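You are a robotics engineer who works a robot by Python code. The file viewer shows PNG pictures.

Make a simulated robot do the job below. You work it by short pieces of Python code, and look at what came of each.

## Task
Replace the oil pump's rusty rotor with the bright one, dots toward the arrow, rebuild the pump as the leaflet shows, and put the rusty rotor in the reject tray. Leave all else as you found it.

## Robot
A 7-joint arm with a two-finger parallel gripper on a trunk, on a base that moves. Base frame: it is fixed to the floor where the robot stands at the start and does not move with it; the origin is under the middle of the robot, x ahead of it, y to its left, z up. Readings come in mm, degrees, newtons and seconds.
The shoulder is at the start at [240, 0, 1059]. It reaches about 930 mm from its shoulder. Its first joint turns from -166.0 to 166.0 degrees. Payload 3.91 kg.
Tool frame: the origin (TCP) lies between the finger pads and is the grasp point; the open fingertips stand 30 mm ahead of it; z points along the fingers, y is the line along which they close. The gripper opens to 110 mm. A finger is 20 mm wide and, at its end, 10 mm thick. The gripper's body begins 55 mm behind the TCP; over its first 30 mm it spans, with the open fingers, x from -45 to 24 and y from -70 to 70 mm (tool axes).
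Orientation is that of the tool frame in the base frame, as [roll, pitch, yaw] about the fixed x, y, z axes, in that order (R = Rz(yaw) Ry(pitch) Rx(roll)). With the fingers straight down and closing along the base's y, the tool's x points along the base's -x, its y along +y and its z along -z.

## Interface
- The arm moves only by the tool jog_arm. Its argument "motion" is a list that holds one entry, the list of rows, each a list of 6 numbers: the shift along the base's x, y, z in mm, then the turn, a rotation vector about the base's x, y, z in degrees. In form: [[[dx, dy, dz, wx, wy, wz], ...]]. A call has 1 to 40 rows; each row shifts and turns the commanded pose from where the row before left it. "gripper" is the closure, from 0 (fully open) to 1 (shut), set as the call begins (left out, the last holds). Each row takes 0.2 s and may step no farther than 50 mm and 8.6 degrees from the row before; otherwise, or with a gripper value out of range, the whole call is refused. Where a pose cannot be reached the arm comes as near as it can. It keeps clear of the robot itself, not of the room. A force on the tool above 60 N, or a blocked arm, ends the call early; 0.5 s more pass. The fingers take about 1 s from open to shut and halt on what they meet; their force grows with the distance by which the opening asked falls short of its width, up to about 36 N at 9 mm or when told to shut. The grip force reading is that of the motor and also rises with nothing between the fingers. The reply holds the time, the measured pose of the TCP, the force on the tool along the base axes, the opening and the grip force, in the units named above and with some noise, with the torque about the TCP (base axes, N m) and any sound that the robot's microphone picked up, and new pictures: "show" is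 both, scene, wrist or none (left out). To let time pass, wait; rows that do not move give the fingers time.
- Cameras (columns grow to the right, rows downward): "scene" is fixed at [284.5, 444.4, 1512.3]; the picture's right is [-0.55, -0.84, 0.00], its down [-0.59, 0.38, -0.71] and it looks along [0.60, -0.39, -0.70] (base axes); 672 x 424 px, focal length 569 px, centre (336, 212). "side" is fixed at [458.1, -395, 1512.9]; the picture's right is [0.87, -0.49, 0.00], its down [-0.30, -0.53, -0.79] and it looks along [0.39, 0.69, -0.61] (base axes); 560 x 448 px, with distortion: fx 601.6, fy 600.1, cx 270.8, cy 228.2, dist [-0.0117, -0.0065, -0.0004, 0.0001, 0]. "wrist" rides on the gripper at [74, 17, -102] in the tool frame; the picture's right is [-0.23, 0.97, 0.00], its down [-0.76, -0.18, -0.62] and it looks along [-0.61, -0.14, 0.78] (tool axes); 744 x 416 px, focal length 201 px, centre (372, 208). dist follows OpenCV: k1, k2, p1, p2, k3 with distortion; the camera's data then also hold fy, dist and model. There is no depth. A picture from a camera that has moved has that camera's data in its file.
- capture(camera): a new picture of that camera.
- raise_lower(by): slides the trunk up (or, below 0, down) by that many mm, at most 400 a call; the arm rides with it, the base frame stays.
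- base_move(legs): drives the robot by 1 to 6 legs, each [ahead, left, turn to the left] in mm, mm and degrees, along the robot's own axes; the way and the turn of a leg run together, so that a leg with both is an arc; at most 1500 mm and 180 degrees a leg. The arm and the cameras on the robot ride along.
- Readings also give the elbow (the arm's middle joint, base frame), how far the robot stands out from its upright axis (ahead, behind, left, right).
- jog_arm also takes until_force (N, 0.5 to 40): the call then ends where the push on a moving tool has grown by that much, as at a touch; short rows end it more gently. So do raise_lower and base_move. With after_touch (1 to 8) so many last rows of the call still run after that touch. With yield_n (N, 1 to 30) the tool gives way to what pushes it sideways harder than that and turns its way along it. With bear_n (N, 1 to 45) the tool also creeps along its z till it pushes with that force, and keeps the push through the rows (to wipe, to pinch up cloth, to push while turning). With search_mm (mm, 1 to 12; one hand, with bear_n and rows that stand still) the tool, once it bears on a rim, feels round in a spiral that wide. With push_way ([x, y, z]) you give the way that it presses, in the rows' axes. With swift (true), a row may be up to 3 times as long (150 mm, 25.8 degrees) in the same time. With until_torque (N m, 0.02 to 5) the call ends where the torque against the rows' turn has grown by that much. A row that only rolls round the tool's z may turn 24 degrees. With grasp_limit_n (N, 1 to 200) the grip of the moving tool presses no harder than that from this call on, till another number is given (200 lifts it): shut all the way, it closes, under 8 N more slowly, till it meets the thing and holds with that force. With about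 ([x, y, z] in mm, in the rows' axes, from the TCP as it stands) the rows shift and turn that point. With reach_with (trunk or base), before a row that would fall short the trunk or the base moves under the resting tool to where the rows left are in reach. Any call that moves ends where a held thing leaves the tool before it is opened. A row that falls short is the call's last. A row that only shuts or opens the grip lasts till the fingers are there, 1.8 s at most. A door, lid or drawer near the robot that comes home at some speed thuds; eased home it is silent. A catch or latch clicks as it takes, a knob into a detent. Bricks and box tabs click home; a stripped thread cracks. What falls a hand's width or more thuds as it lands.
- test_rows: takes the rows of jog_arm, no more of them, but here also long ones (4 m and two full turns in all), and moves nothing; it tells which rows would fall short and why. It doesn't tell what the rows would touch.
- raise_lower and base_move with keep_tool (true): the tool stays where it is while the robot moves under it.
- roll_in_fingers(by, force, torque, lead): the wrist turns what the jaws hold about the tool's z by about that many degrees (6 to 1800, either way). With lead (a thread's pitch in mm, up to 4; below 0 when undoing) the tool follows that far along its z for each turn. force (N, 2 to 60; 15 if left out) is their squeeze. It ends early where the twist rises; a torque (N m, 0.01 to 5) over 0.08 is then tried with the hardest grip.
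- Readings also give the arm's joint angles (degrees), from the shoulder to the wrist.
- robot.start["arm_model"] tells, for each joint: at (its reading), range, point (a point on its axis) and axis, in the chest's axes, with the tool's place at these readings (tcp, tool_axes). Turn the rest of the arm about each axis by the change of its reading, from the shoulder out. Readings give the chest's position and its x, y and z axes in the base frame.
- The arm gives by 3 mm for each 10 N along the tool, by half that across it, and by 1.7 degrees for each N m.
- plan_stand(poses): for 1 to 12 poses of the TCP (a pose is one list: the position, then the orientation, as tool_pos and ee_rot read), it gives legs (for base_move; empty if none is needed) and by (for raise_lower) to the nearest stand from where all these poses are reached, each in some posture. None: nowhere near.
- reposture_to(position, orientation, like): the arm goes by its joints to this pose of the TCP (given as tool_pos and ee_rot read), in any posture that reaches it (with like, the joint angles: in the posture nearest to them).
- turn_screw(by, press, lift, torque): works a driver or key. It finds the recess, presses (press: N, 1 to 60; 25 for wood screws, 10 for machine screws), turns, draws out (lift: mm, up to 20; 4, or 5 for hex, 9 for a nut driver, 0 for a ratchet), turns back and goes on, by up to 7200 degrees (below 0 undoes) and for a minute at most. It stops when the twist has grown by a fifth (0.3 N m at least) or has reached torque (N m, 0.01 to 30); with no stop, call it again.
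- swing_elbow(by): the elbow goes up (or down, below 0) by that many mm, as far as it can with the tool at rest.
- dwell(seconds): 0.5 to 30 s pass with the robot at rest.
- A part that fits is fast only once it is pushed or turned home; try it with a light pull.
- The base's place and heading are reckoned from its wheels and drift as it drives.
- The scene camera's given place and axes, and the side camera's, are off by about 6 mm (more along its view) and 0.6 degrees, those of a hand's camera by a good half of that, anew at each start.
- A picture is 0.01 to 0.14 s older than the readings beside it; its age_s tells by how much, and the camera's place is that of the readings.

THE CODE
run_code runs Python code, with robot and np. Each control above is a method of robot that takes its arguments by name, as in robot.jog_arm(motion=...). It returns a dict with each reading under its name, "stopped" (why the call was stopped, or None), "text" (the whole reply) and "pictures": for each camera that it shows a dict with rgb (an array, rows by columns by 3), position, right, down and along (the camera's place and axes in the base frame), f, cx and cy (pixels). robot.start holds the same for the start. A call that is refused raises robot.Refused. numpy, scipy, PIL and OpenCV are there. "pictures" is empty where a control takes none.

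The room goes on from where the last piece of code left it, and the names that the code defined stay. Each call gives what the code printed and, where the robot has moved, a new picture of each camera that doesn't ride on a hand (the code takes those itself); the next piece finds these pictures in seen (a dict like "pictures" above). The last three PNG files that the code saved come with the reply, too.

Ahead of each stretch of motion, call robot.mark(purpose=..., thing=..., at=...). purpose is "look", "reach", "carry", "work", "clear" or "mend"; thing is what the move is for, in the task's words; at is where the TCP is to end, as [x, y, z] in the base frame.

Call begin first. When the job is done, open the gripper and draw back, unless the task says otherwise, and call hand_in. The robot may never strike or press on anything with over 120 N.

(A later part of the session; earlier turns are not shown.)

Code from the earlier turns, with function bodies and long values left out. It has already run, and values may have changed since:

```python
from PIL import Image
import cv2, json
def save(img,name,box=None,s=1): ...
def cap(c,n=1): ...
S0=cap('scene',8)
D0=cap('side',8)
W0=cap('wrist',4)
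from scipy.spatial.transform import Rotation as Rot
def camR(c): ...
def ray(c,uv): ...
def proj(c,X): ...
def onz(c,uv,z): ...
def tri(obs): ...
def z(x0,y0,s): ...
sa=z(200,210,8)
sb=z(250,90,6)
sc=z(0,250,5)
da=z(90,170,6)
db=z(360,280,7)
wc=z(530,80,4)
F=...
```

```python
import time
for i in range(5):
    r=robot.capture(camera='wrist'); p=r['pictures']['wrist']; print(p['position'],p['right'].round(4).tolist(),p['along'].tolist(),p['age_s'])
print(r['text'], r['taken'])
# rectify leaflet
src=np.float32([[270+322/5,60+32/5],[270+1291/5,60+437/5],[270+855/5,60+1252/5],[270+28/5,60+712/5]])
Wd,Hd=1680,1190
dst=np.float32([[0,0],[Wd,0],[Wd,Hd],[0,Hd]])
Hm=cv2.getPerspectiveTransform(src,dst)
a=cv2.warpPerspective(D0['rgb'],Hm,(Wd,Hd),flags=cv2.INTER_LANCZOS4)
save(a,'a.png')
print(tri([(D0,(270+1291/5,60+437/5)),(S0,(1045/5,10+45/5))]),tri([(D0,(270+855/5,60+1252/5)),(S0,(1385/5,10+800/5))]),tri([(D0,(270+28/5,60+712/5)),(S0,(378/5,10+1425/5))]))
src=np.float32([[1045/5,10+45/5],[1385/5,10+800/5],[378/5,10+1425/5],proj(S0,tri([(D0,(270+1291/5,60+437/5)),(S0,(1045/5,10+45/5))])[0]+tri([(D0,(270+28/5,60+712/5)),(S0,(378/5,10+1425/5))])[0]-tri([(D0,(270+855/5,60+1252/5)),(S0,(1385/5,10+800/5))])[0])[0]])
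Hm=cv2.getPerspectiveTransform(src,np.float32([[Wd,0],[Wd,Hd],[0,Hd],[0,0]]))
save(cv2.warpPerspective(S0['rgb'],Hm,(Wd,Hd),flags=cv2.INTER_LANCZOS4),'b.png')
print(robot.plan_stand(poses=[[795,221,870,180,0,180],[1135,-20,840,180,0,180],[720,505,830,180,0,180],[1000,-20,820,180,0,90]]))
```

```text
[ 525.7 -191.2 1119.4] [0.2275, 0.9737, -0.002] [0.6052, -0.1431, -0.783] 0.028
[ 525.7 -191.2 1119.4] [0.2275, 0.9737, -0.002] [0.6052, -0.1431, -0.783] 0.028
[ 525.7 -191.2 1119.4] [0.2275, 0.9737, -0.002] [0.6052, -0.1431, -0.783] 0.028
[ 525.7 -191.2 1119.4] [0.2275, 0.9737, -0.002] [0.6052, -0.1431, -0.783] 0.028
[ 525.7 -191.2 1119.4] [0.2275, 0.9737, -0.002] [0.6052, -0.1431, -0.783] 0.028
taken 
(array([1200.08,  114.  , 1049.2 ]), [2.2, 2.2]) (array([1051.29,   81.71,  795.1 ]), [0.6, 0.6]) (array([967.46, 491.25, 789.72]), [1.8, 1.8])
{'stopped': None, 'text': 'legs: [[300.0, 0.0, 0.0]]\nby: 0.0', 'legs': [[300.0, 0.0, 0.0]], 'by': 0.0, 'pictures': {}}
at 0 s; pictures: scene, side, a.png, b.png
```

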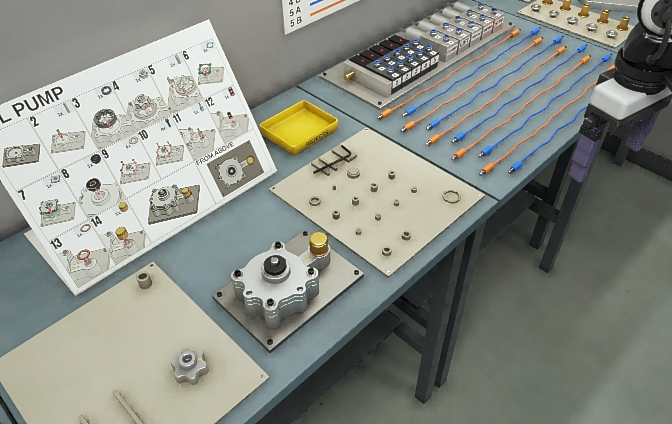

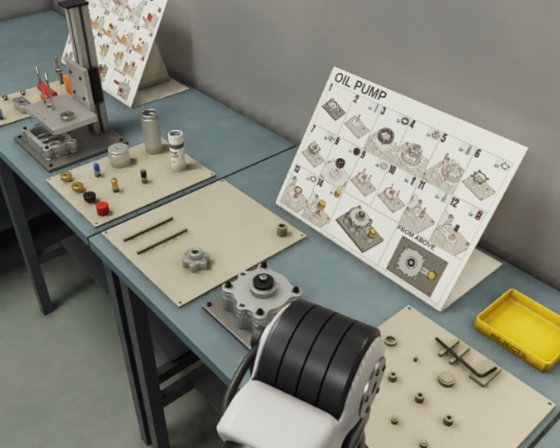

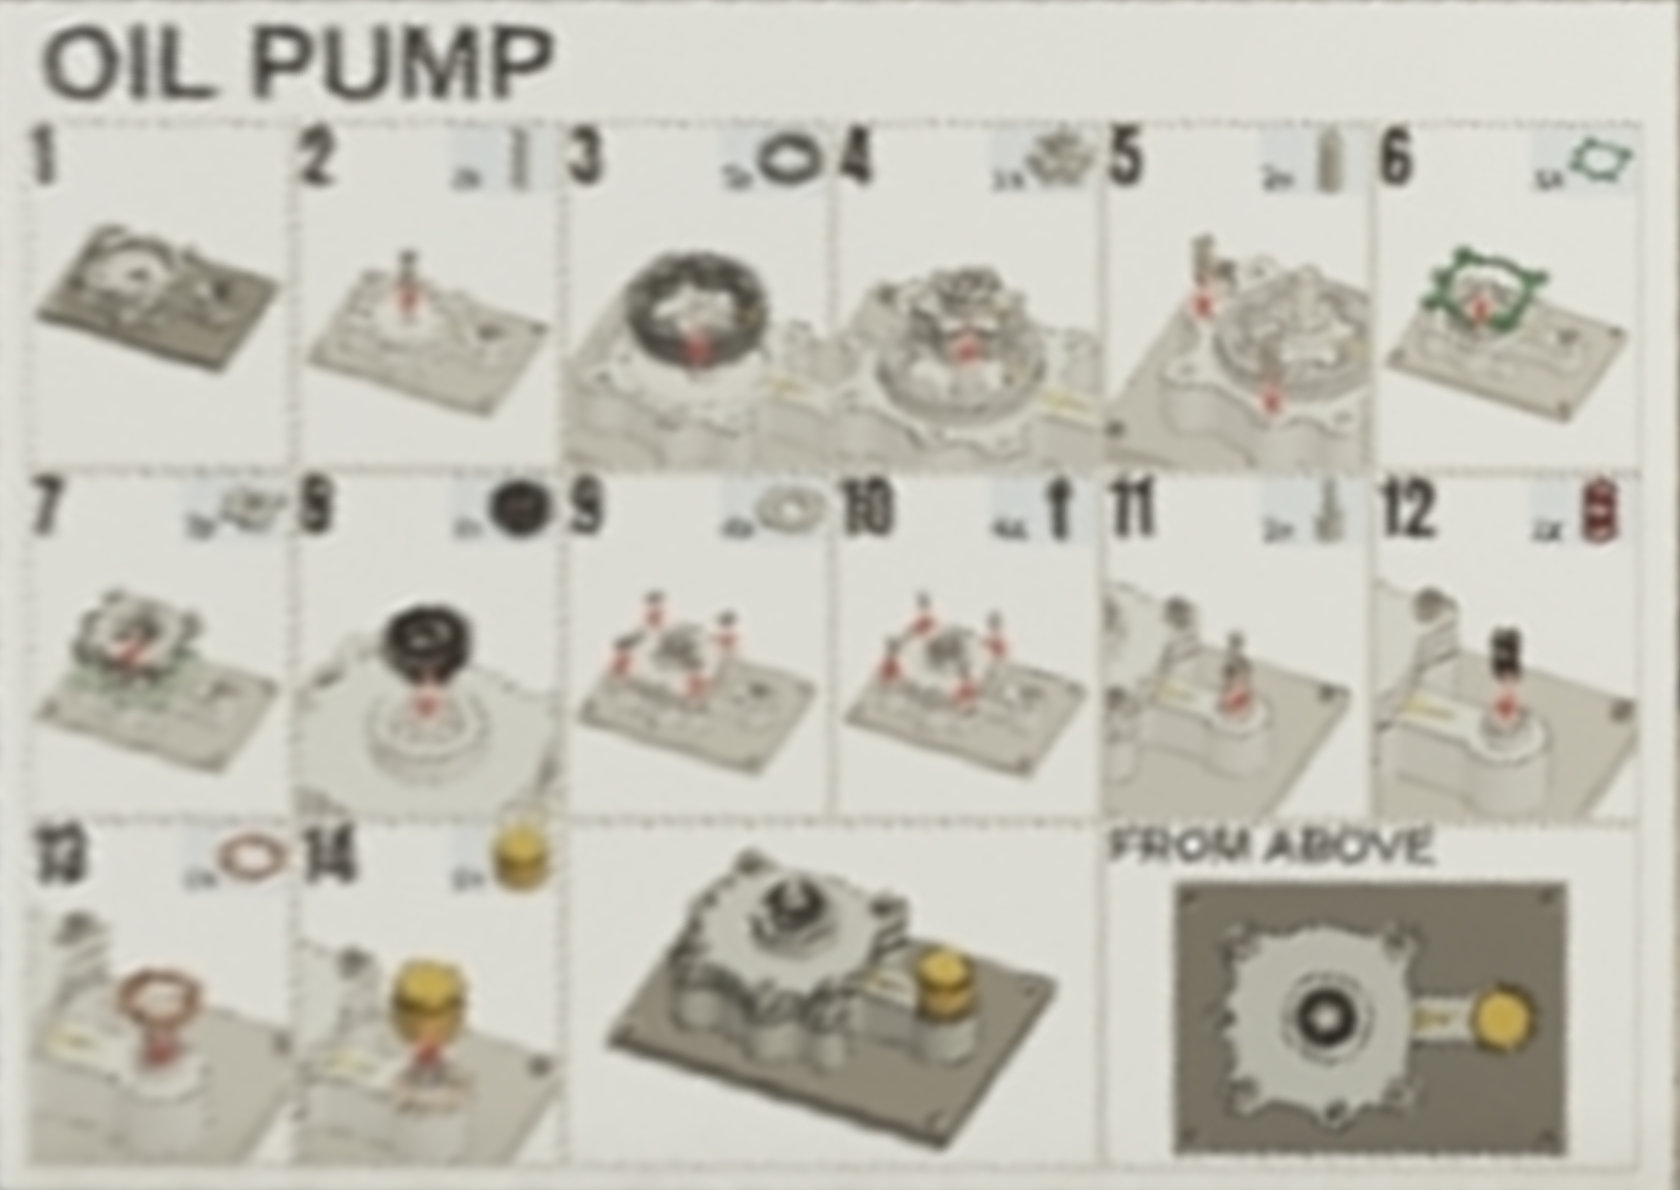

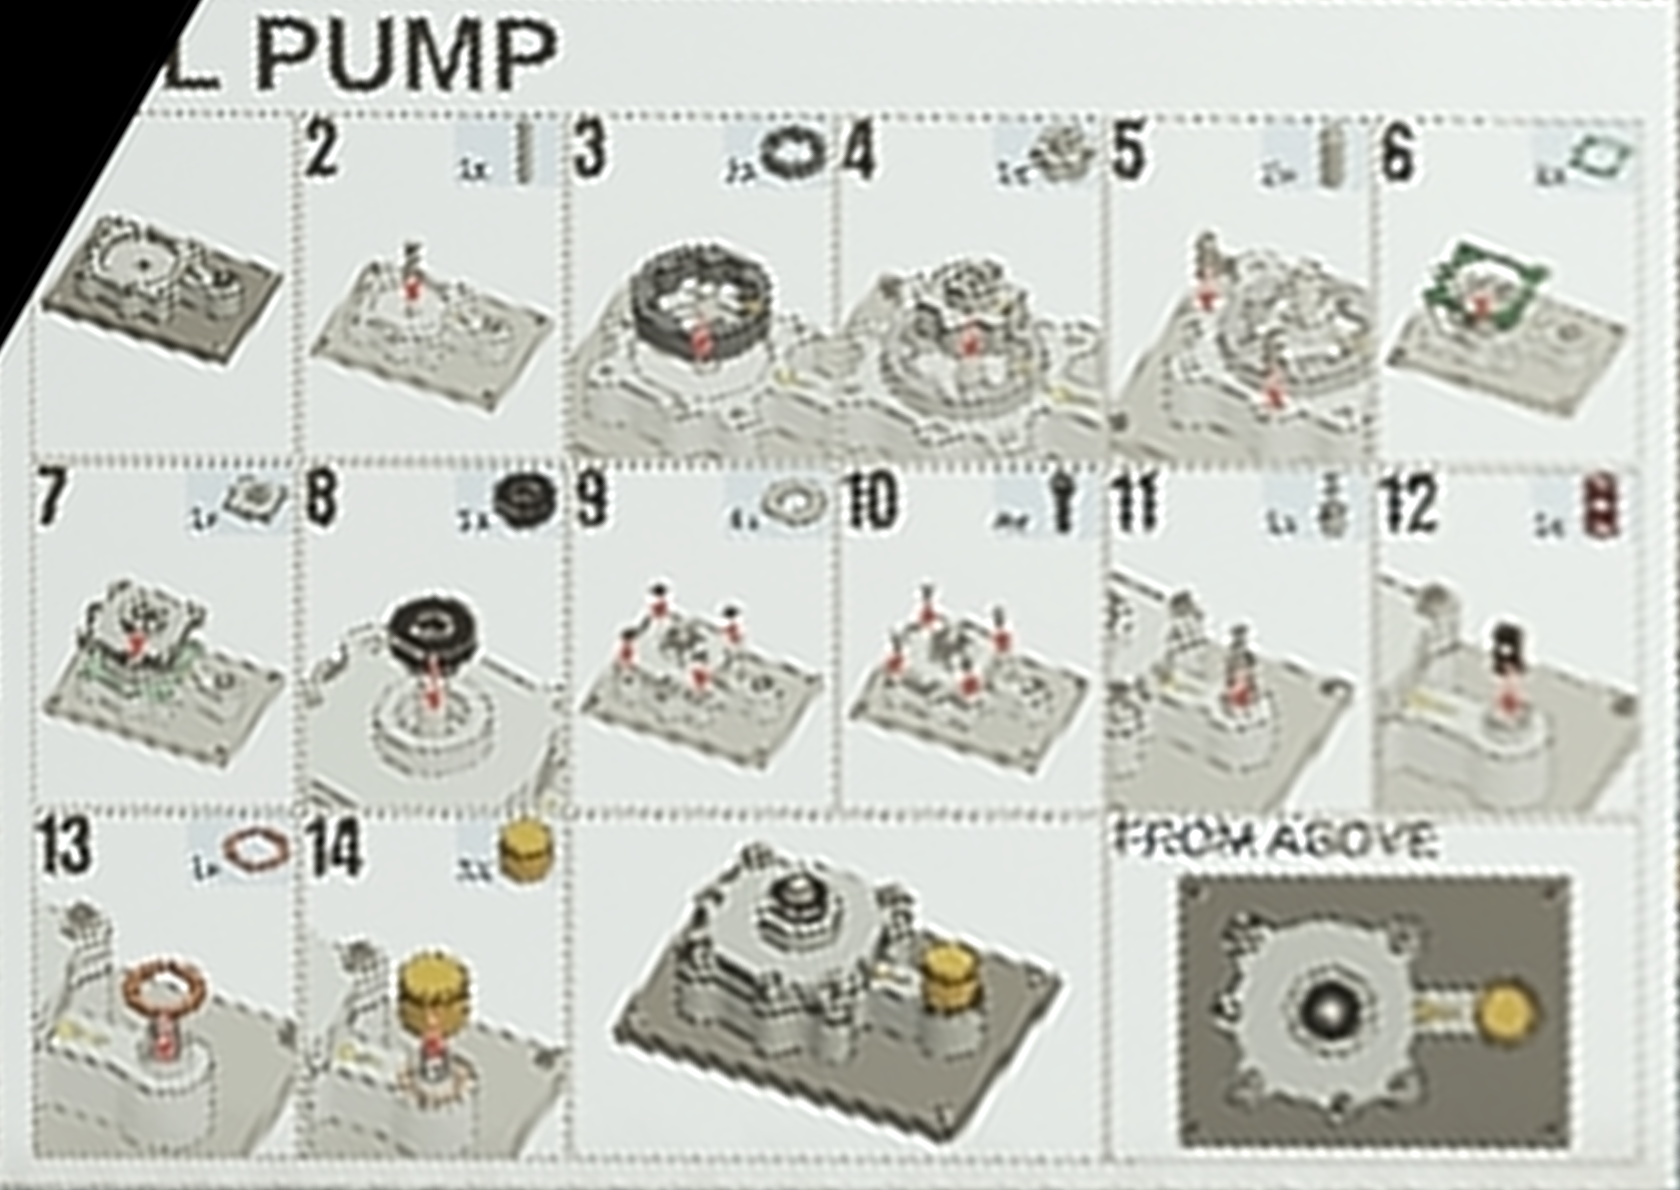

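```python
LOG=[]; ST={}
def upd(r,pr=True):
    ST['r']=r
    if 'tool_pos' in r:
        ST['p']=np.array(r['tool_pos'],float); ST['R']=Rot.from_euler('xyz',r['ee_rot'],degrees=True); ST['w']=r['gripper_width']; ST['q']=np.array(r['joint angles'])
    LOG.append({k:v for k,v in r.items() if k!='pictures'})
    if pr:
        skip=('elbow','trunk travel','robot x','stands out','chest')
        print(' | '.join(l for l in r['text'].split('\n') if not l.startswith(skip)))
    return r
robot.mark(purpose='reach',thing='hex key',at=[825,-144,1018])
r=upd(robot.base_move(legs=[[225,65,0]]))
print(r['text'])
V={}
def shot(name,n=3):
    p=cap('wrist',n); p.pop('ims'); p['tp']=ST['p'].copy(); p['tR']=ST['R']; p['w']=ST['w']; V[name]=p; return p
save(shot('v1')['rgb'],'a.png',None,2)
print({k:v for k,v in r['pictures']['scene'].items() if k!='rgb'})
```

```text
time_s: 2.0 | tool_pos: [827.6, -144.5, 1016.1] | ee_rot: [-179.9, 0.0, 179.8] | contact_force: [0.0, 1.3, -0.2] | torque: [0.01, 0.01, 0.03] | gripper_width: 110.0 | grip_force: 0.1 | joint angles: [87.1, 95.3, -67.8, 114.7, -75.3, 107.6, -149.0]
time_s: 2.0
tool_pos: [827.6, -144.5, 1016.1]
ee_rot: [-179.9, 0.0, 179.8]
contact_force: [0.0, 1.3, -0.2]
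torque: [0.01, 0.01, 0.03]
gripper_width: 110.0
grip_force: 0.1
joint angles: [87.1, 95.3, -67.8, 114.7, -75.3, 107.6, -149.0]
elbow: [514.6, -291.2, 1107.0]
trunk travel left (down, up): [-574.0, 108.0]
robot x, y, heading: [223.8, 61.7, -0.4]
stands out: [651.0, 340.0, 340.0, 422.0]
chest position: [366.7, 65.2, 1059.6]
chest axes: [[1.0, -0.0026, -0.0005], [0.0026, 1.0, -0.0001], [0.0005, 0.0001, 1.0]]
{'position': array([ 284.5,  444.4, 1512.3]), 'right': array([-0.55, -0.84,  0.  ]), 'down': array([-0.59,  0.38, -0.71]), 'along': array([ 0.6 , -0.39, -0.7 ]), 'f': 568.9, 'cx': 336.0, 'cy': 212.0, 'age_s': 0.096}
at 2 s; pictures: scene, side, a.png
```

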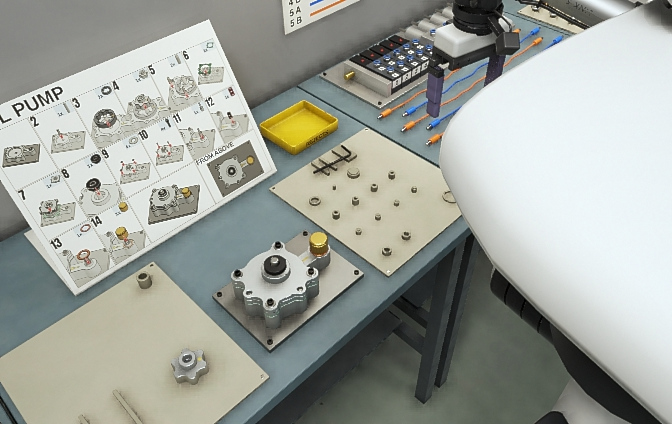

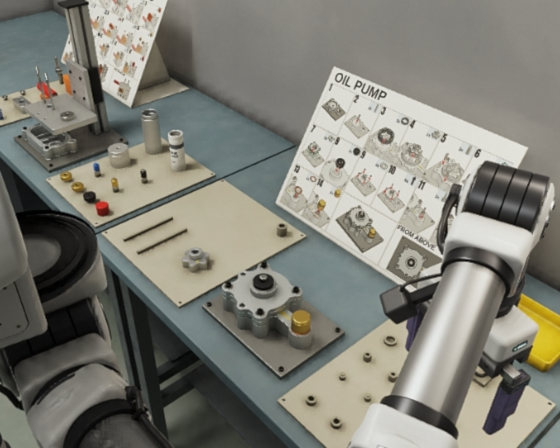

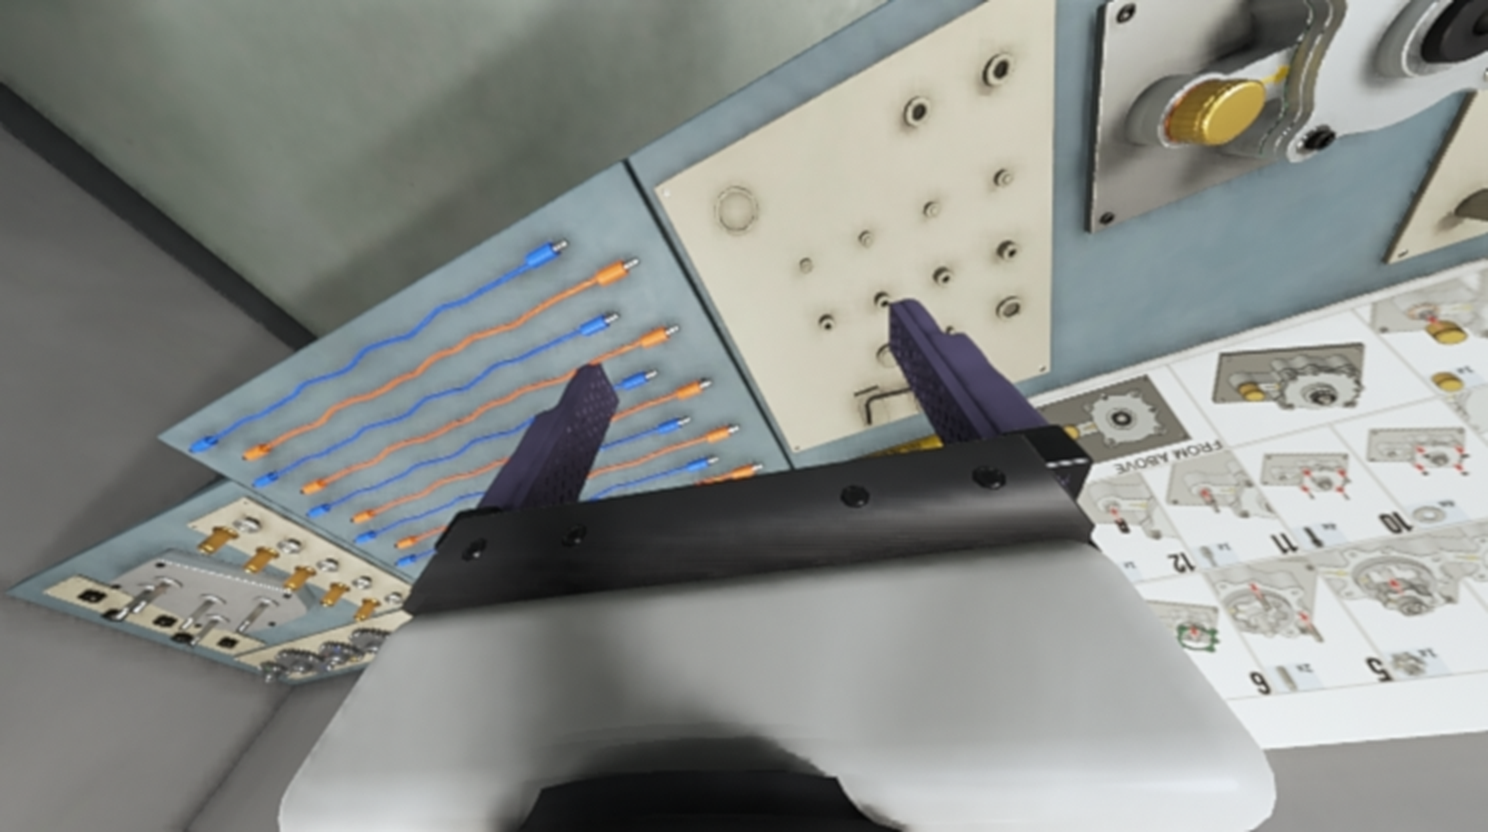

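```python
for i in range(4):
    r=upd(robot.dwell(seconds=0.5),False)
    p=robot.capture(camera='wrist')['pictures']['wrist']
    print(r['tool_pos'],r['ee_rot'],r['joint angles'],r['elbow'],r['chest position'],r['robot x, y, heading'],p['position'],p['along'].tolist(), r['contact_force'])
print(r['text'])
print(V['v1']['position'],V['v1']['along'].tolist())
```

```text
[827.7, -144.4, 1016.5] [-179.9, 0.0, 179.8] [87.1, 95.3, -67.8, 114.7, -75.3, 107.6, -149.0] [517.2, -289.7, 1104.8] [366.8, 65.3, 1059.7] [226.5, 66.6, -0.0] [ 752.7 -127.7 1120. ] [0.6071, -0.143, -0.7817] [0.2, -0.4, 0.1]
[827.7, -144.4, 1016.5] [-179.9, 0.0, 179.8] [87.1, 95.3, -67.8, 114.7, -75.3, 107.6, -149.0] [517.2, -289.7, 1104.8] [366.9, 65.3, 1059.7] [226.5, 66.6, -0.0] [ 752.8 -127.7 1120. ] [0.6071, -0.143, -0.7817] [-0.4, -0.9, -0.1]
[827.7, -144.4, 1016.5] [-179.9, 0.0, 179.8] [87.1, 95.3, -67.8, 114.7, -75.3, 107.6, -149.0] [517.2, -289.7, 1104.8] [366.9, 65.3, 1059.7] [226.5, 66.6, -0.0] [ 752.8 -127.7 1120. ] [0.607, -0.143, -0.7817] [0.4, -0.2, 0.5]
[827.7, -144.4, 1016.5] [-179.9, 0.0, 179.8] [87.1, 95.3, -67.8, 114.7, -75.3, 107.6, -149.0] [517.2, -289.7, 1104.8] [366.9, 65.3, 1059.7] [226.5, 66.6, -0.0] [ 752.8 -127.7 1120. ] [0.6071, -0.143, -0.7817] [-0.3, 0.3, -1.2]
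time_s: 4.0
tool_pos: [827.7, -144.4, 1016.5]
ee_rot: [-179.9, 0.0, 179.8]
contact_force: [-0.3, 0.3, -1.2]
mean force: [0.25, -0.17, -0.11]
torque: [0.01, -0.01, -0.01]
gripper_width: 110.0
grip_force: 0.1
joint angles: [87.1, 95.3, -67.8, 114.7, -75.3, 107.6, -149.0]
elbow: [517.2, -289.7, 1104.8]
trunk travel left (down, up): [-574.0, 108.0]
robot x, y, heading: [226.5, 66.6, -0.0]
stands out: [650.0, 340.0, 340.0, 422.0]
chest position: [366.9, 65.3, 1059.7]
chest axes: [[1.0, -0.0027, 0.0], [0.0027, 1.0, 0.0], [0.0, 0.0, 1.0]]
[ 752.6 -127.8 1119.7] [0.6067, -0.1431, -0.782]
at 4 s; pictures: scene, side
```

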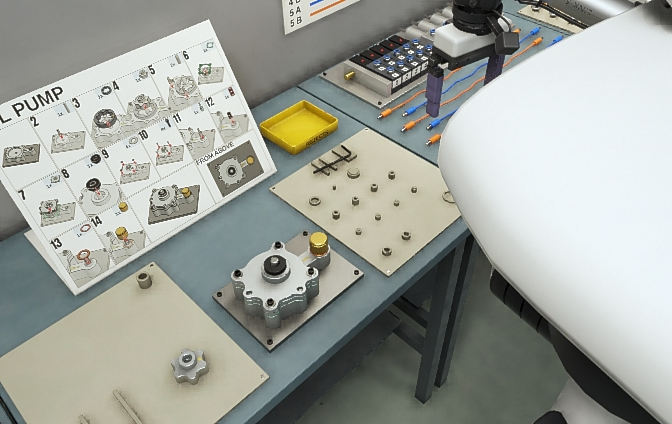

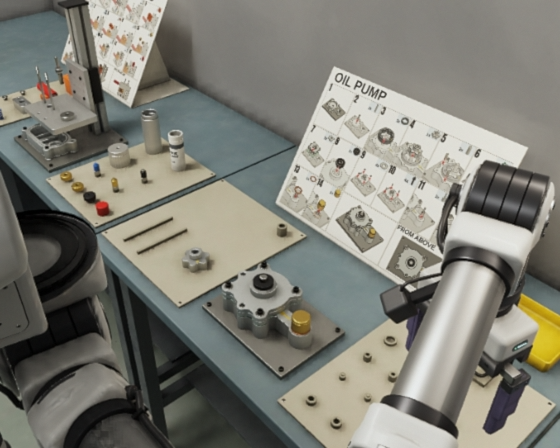

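```python
AM=robot.start['arm_model']
def fk(q,r=None):
    r=r or ST['r']
    R=Rot.identity(); t=np.zeros(3)
    for i in range(7):
        a=np.array(AM['axis'][i]);a=a/np.linalg.norm(a); p=np.array(AM['point'][i])
        Ri=Rot.from_rotvec(a*np.radians(q[i]-AM['at'][i]))
        t=t+R.apply(p-Ri.apply(p)); R=R*Ri
    p=R.apply(AM['tcp'])+t; Rt=R*Rot.from_matrix(np.array(AM['tool_axes']).T)
    C=Rot.from_matrix(np.array(r['chest axes']).T)
    return C.apply(p)+np.array(r['chest position']), C*Rt
def ori(yaw,tilt=0):
    # yaw: heading of tool x (camera side); tilt>0 leans the fingers toward tool x
    return Rot.from_euler('z',yaw,degrees=True)*Rot.from_euler('x',180,degrees=True)*Rot.from_euler('y',tilt,degrees=True)
p,R=fk(ST['q']); print(p,R.as_euler('xyz',degrees=True))
CMD={'p':p.copy(),'R':R}
def plan(wps,v=42,w=7.6,blend=25,start=None):
    """wps: list of (pos,Rot or None). Smooth rows from CMD through the waypoints."""
    p0,R0=start or (CMD['p'],CMD['R'])
    Ps=[np.array(p0,float)];Rs=[R0]
    for p,R in wps:
        Ps.append(np.array(p,float)); Rs.append(R if R is not None else Rs[-1])
    L=[max(np.linalg.norm(Ps[i+1]-Ps[i])/v,np.degrees((Rs[i+1]*Rs[i].inv()).magnitude())/w,1e-6) for i in range(len(wps))]
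    cs=np.r_[0,np.cumsum(L)]
    def at(s):
        i=min(np.searchsorted(cs,s,'right')-1,len(L)-1); f=(s-cs[i])/L[i]
        return Ps[i]+f*(Ps[i+1]-Ps[i]), Rot.from_rotvec(f*(Rs[i+1]*Rs[i].inv()).as_rotvec())*Rs[i]
    def atb(s):
        for i in range(1,len(L)):
            b=min(blend/v,L[i-1]/2.01,L[i]/2.01)
            if b>0 and abs(s-cs[i])<b:
                f=(s-cs[i]+b)/(2*b)
                a,Ra=at(cs[i]-b+f*b); c,Rc=at(cs[i]+f*b)
                return a+f*(c-a), Rot.from_rotvec(f*(Rc*Ra.inv()).as_rotvec())*Ra
        return at(s)
    T=cs[-1]; n=int(np.ceil(T+1.3)) if T>0.6 else (2 if T>0.15 else 1)
    wts=np.minimum(1,np.minimum((np.arange(n)+1)/2.2,(n-np.arange(n))/2.6))
    while (T*wts/wts.sum()).max()>1.05:
        n+=1; wts=np.minimum(1,np.minimum((np.arange(n)+1)/2.2,(n-np.arange(n))/2.6))
    ss=np.cumsum(wts)/wts.sum()*T
    rows=[];pp,RR=Ps[0],Rs[0]
    for s in ss:
        p,R=atb(min(s,T)); rows.append(np.r_[p-pp,np.degrees((R*RR.inv()).as_rotvec())].round(4).tolist()); pp,RR=p,R
    return rows
HIST=[]
def run(rows,pr=True,**kw):
    r=upd(robot.jog_arm(motion=[rows],**kw),pr)
    for x in rows:
        CMD['p']=CMD['p']+np.array(x[:3]); CMD['R']=Rot.from_rotvec(x[3:],degrees=True)*CMD['R']
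    p,R=fk(ST['q'])
    HIST.append(dict(cmd=CMD['p'].copy(),cR=CMD['R'],p=ST['p'].copy(),R=ST['R'],q=ST['q'].copy(),fk=p,stopped=r['stopped']))
    if pr: print('   cmd',CMD['p'],'read-cmd',ST['p']-CMD['p'],'fk-cmd',p-CMD['p'],'rot',np.degrees((ST['R']*CMD['R'].inv()).as_rotvec()),np.degrees((R*CMD['R'].inv()).as_rotvec()),'STOP',r['stopped'])
    return r
def go(wps,v=42,w=7.6,blend=25,**kw):
    rows=plan(wps,v,w,blend)
    while len(rows)>40:
        r=run(rows[:40],**kw); rows=rows[40:]
        if r['stopped']: return r
    return run(rows,**kw)
def test(wps):
    rows=[];pp,RR=CMD['p'],CMD['R']
    for p,R in wps:
        p=np.array(p,float); rows.append(np.r_[p-pp,np.degrees((R*RR.inv()).as_rotvec())].tolist()); pp,RR=p,R
    r=robot.test_rows(motion=[rows]); print(r['text']); return r
def G(w): return float(np.clip(1-w/110,0,1))
test([([950,-70,920],ori(135,20)),([1005,-70,860],ori(95,45)),([1003,-35,822],ori(95,45)),([1003,-35,900],ori(95,45)),([900,-18,900],ori(150,-45)),([910,-18,870],ori(150,-45)),([880,0,930],ori(150,-45)),([925,-18,930],ori(60,0))])
```

```text
[ 826.62 -145.17 1018.95] [179.94   0.02 179.79]
every row is in reach
at 4 s; pictures: scene, side
```

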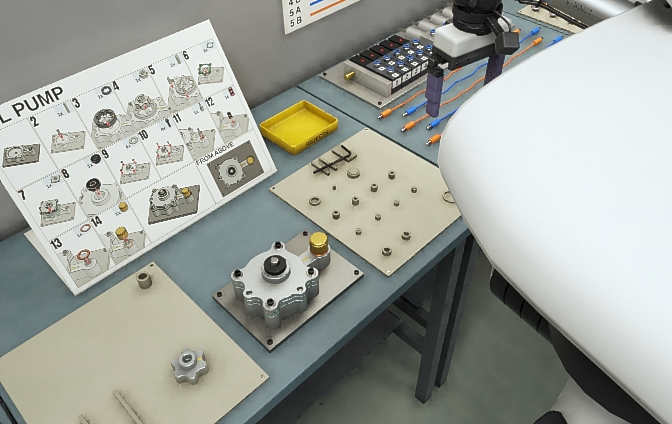

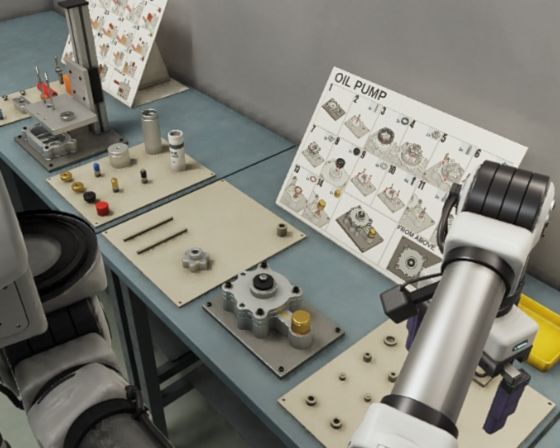

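```python
robot.mark(purpose='reach',thing='hex key',at=[1003,-35,822])
go([([930,-85,900],ori(140,15))],gripper=G(60))
p=shot('v2'); save(p['rgb'],'a.png',None,2); print(p['position'],ST['R'].inv().apply(p['position']-ST['p']))
```

```text
time_s: 5.9 | tool_pos: [930.4, -83.7, 898.0] | ee_rot: [-180.0, -14.8, 140.1] | contact_force: [-0.8, 0.0, 0.3] | torque: [-0.01, -0.04, 0.02] | gripper_width: 60.1 | grip_force: 0.1 | joint angles: [67.6, 96.6, -90.6, 95.4, -69.8, 94.5, -112.1] | joints allow a turn about the tool's z of: [300.0, -60.0]
   cmd [930. -85. 900.] read-cmd [ 0.4  1.3 -2. ] fk-cmd [-0.23  1.64 -2.92] rot [-0.13 -0.15  0.1 ] [-0.16 -0.1   0.05] STOP None
[ 907.7  -41.5 1013.6] [  72.54   17.81 -100.4 ]
at 6 s; pictures: scene, side, a.png
```

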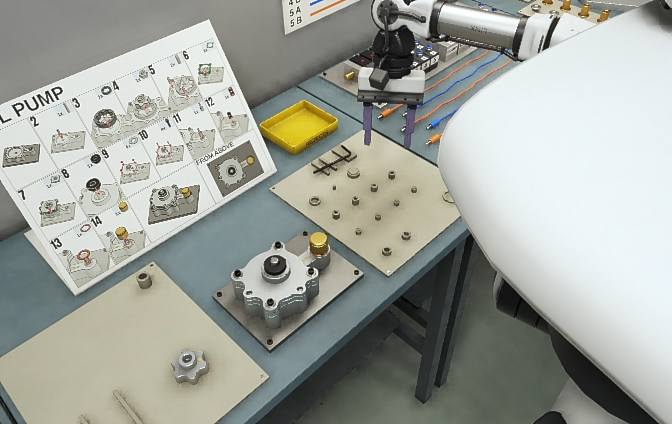

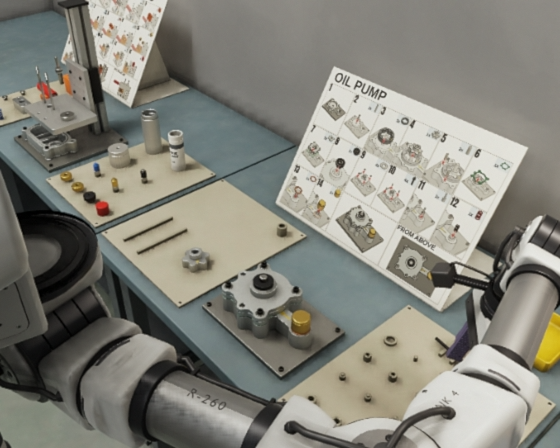

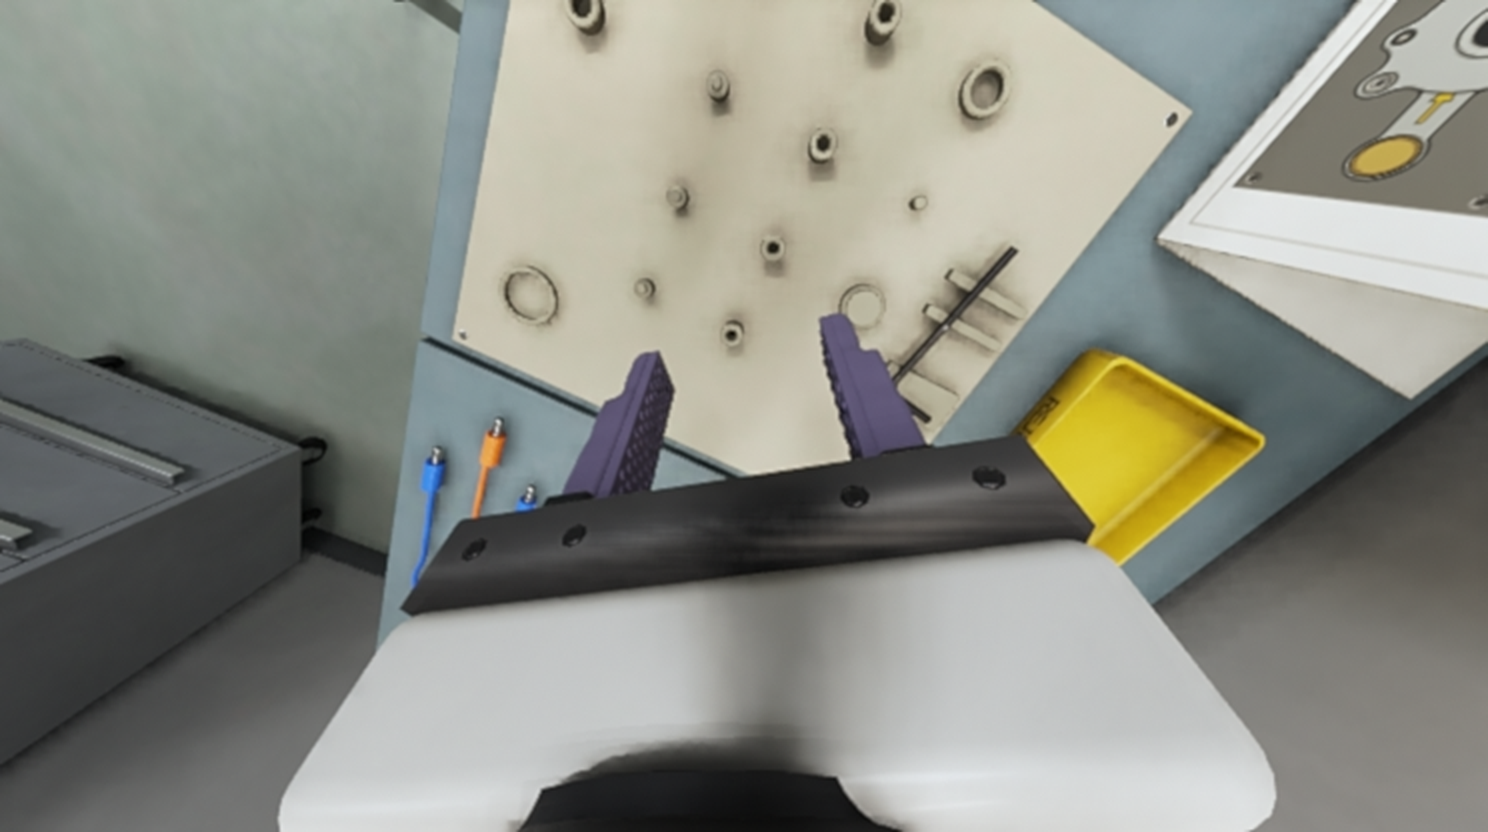

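```python
print(onz(V['v2'],(1015/2,250/2),800),onz(V['v2'],(900/2,375/2),800),onz(V['v2'],(930/2,418/2),800))
go([([1000,-62,865],ori(95,45))],gripper=G(30))
p=shot('v3'); save(p['rgb'],'a.png',None,2); print(p['position'],ST['R'].inv().apply(p['position']-ST['p']))
save(p['rgb'],'b.png',(290,60,470,240),7)
```

```text
[1003.51   24.28  800.  ] [1007.03  -52.34  800.  ] [1038.67  -59.8   800.  ]
time_s: 8.5 | tool_pos: [1000.8, -60.8, 863.5] | ee_rot: [-179.7, -45.0, 95.0] | contact_force: [-0.6, -1.0, -0.6] | torque: [-0.02, 0.01, -0.01] | gripper_width: 30.0 | grip_force: 0.1 | joint angles: [64.1, 83.1, -88.7, 75.5, -52.0, 85.5, -85.9] | joints allow a turn about the tool's z of: [290.0, -90.0]
   cmd [1000.  -62.  865.] read-cmd [ 0.8  1.2 -1.5] fk-cmd [ 0.15  0.96 -1.49] rot [-0.02  0.21  0.21] [0.12 0.2  0.12] STOP None
[1019.5  -79.6  986.1] [  72.3    16.46 -101.17]
at 9 s; pictures: scene, side, a.png, b.png
```

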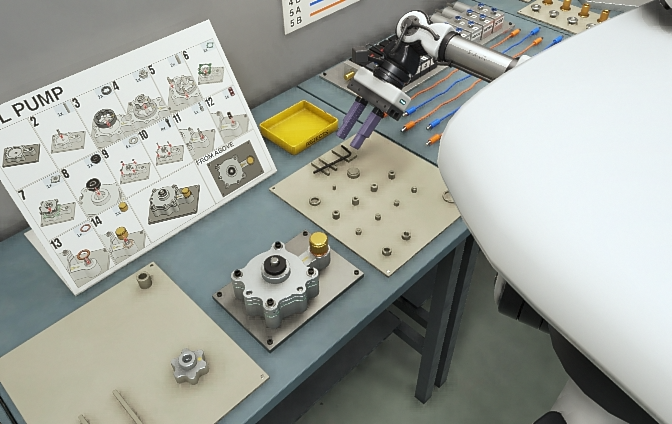

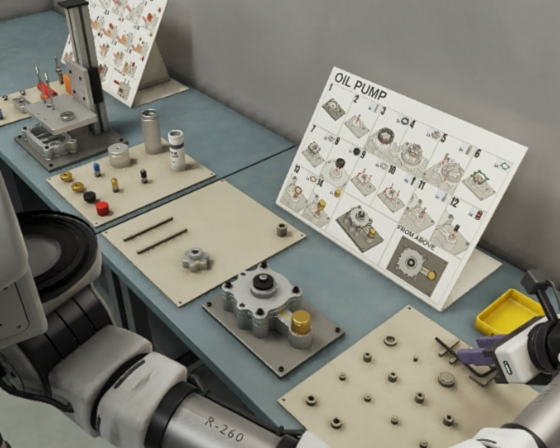

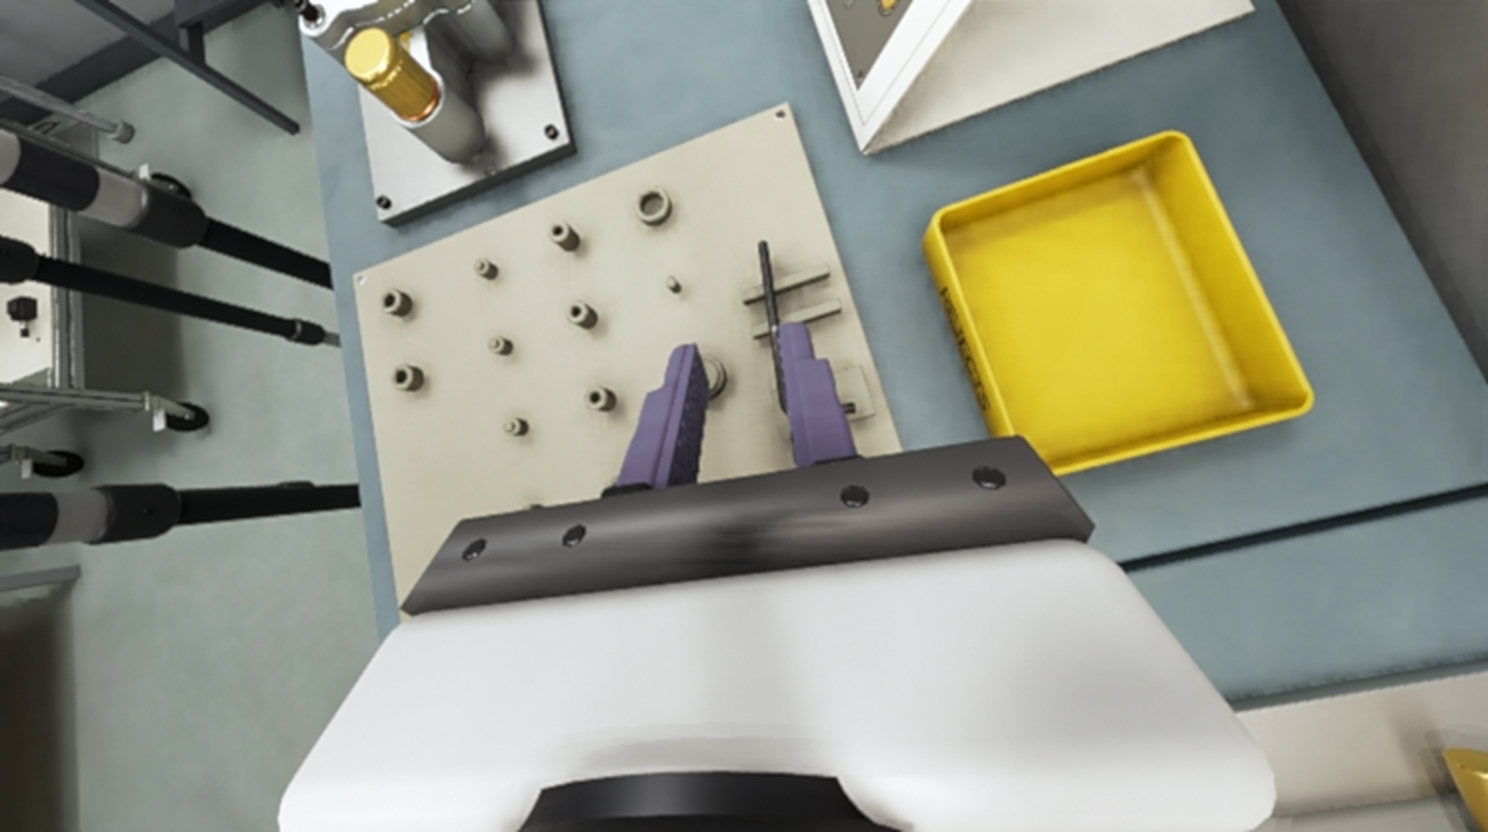

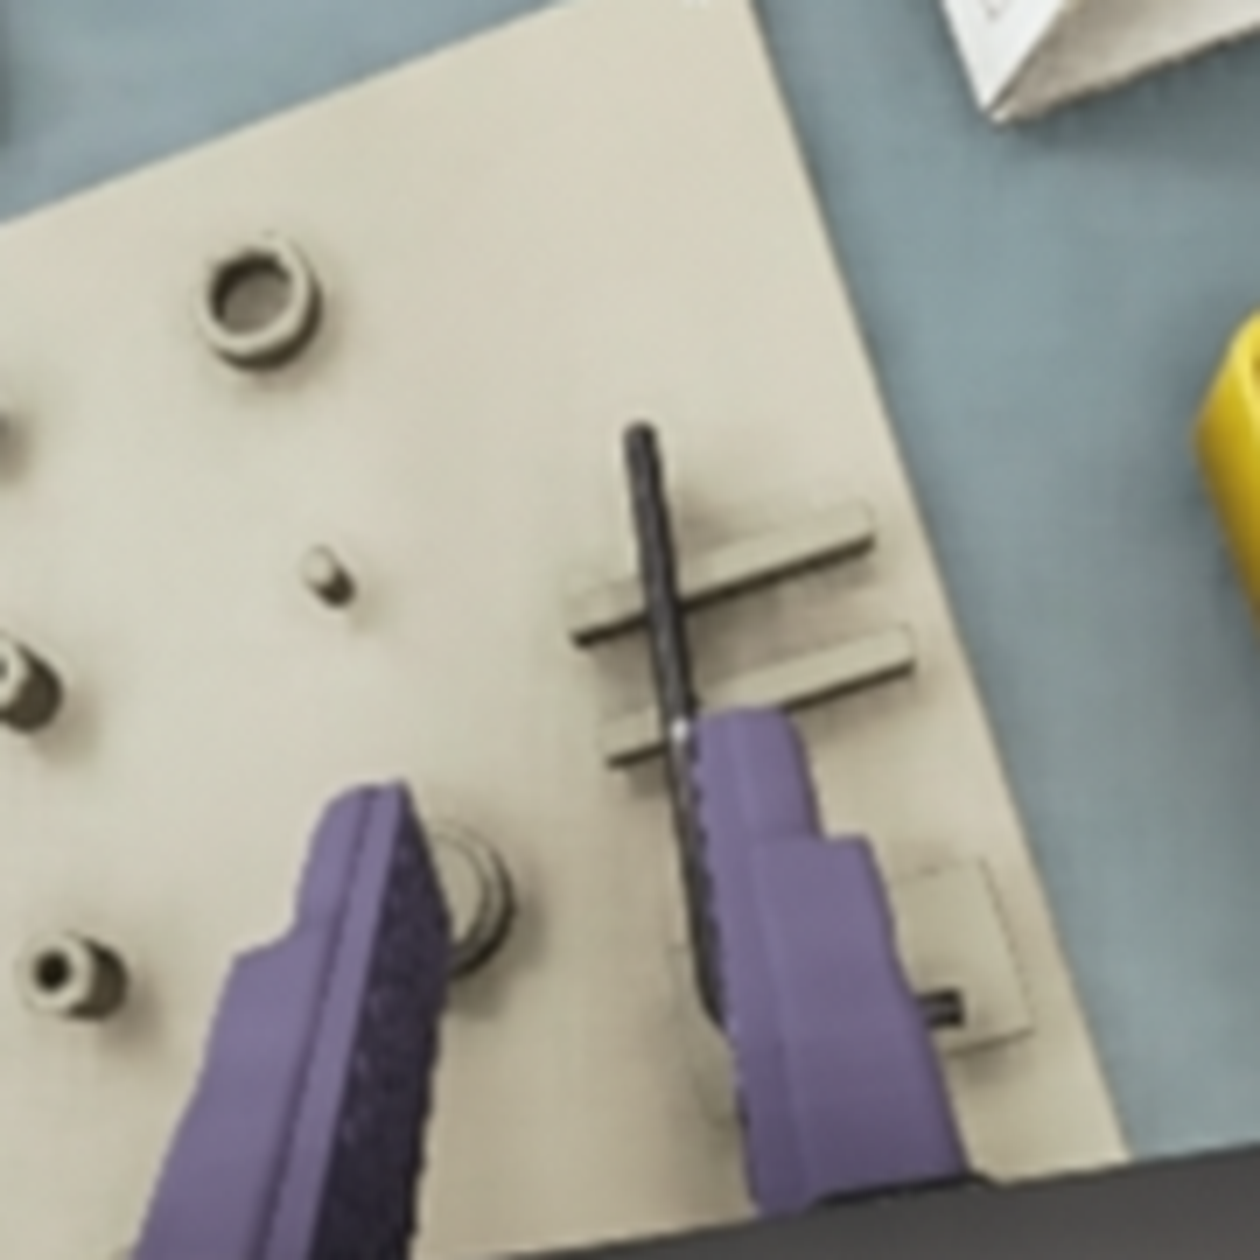

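```python
from PIL import ImageDraw
D1=cap('side',6); D1.pop('ims'); 
for k in ('position','right','down','along'): D1[k]=robot.start['pictures']['side'][k]; D0[k]=robot.start['pictures']['side'][k]; S0[k]=robot.start['pictures']['scene'][k]
V['v0']=dict(W0,tp=np.array(robot.start['tool_pos']),tR=Rot.from_euler('xyz',robot.start['ee_rot'],degrees=True),w=110)
def gray(c): return c['rgb'].astype(float)@[.3,.5,.2]
def dark(c,uv,r=2.5,it=3):
    g=gray(c); u,v=uv
    for _ in range(it):
        x0,y0=int(u-r-1),int(v-r-1); n=int(2*r+4)
        x0=max(x0,0);y0=max(y0,0)
        w=g[y0:y0+n,x0:x0+n]; yy,xx=np.mgrid[0:w.shape[0],0:w.shape[1]]; xx=xx+x0+.5; yy=yy+y0+.5
        m=np.clip(r+.5-np.hypot(xx-u,yy-v),0,1)
        lo=w[m>0].min(); hi=np.percentile(w[m>0],85)
        ww=np.clip((lo+0.6*(hi-lo))-w,0,None)*m
        u,v=(ww*xx).sum()/ww.sum(),(ww*yy).sum()/ww.sum()
    return np.array([u,v])
def montage(items,name,h=12,s=8,cols=8):
    n=len(items); rows=(n+cols-1)//cols; T=2*h*s
    M=Image.new('RGB',(T*min(cols,n),T*rows))
    for i,it in enumerate(items):
        c,uv,lab=it[:3]
        x0,y0=int(round(uv[0]))-h,int(round(uv[1]))-h
        im=Image.fromarray(c['rgb']).crop((x0,y0,x0+2*h,y0+2*h)).resize((T,T),Image.BICUBIC)
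        d=ImageDraw.Draw(im); X,Y=(uv[0]-x0)*s,(uv[1]-y0)*s
        d.line([X-4,Y,X+4,Y],fill=(255,0,0)); d.line([X,Y-4,X,Y+4],fill=(255,0,0)); d.text((2,2),lab,fill=(0,0,255))
        if len(it)>3:
            for q in it[3]:
                X,Y=(q[0]-x0)*s,(q[1]-y0)*s; d.ellipse([X-1,Y-1,X+1,Y+1],fill=(0,255,0))
        M.paste(im,((i%cols)*T,(i//cols)*T))
    M.save(name)
OBS={ 'v1':{'d1':(999,69),'d2':(918,111),'b1':(1009,250),'b2':(943,276),'b3':(882,300),'b4':(826,323),'mFL':(1043,369),'mFR':(797,448),'plNR':(1126,12),'plFR':(1107,217),'sC':(1323,138)},
'v2':{'b1':(887,13),'b2':(823,143),'b3':(773,246),'b4':(732,334),'mFL':(1171,119),'mNR':(463,335)},
'v3':{'d1':(391,299),'d2':(402,376),'b1':(559,232),'b2':(576,311),'b3':(594,398),'mFL':(780,113),'plNR':(383,202),'plFR':(551,131)},
'v0':{'d1':(1036,354),'plNR':(1119,331),'plFR':(1106,424),'plNL':(1388,242),'mat1NR':(1473,172)}}
for k in OBS: OBS[k]={n:dark(V[k],np.array(uv)/2,3.0 if n.startswith('pl') or n=='sC' else 2.2) for n,uv in OBS[k].items()}
OBS['S']={n:dark(S0,uv,2.0) for n,uv in {'b1':sb(516,735),'b2':sb(633,651),'b3':sb(744,571),'b4':sb(851,495),'d1':sb(821,958),'d2':sb(938,862),'mFL':sb(141,590),'mFR':sb(699,236),'plNR':sa(1251,497),'plFR':sa(842,186),'plNL':sa(560,1050),'plFL':sa(155,674),'mat1FR':sc(758,76)}.items()}
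V['S']=S0; V['D']=D1
montage([(V[k],uv,k+' '+n) for k in OBS for n,uv in OBS[k].items()],'a.png')
save(D1['rgb'],'b.png',(190,250,480,448),5)
```

```text
at 9 s; pictures: a.png, b.png
```

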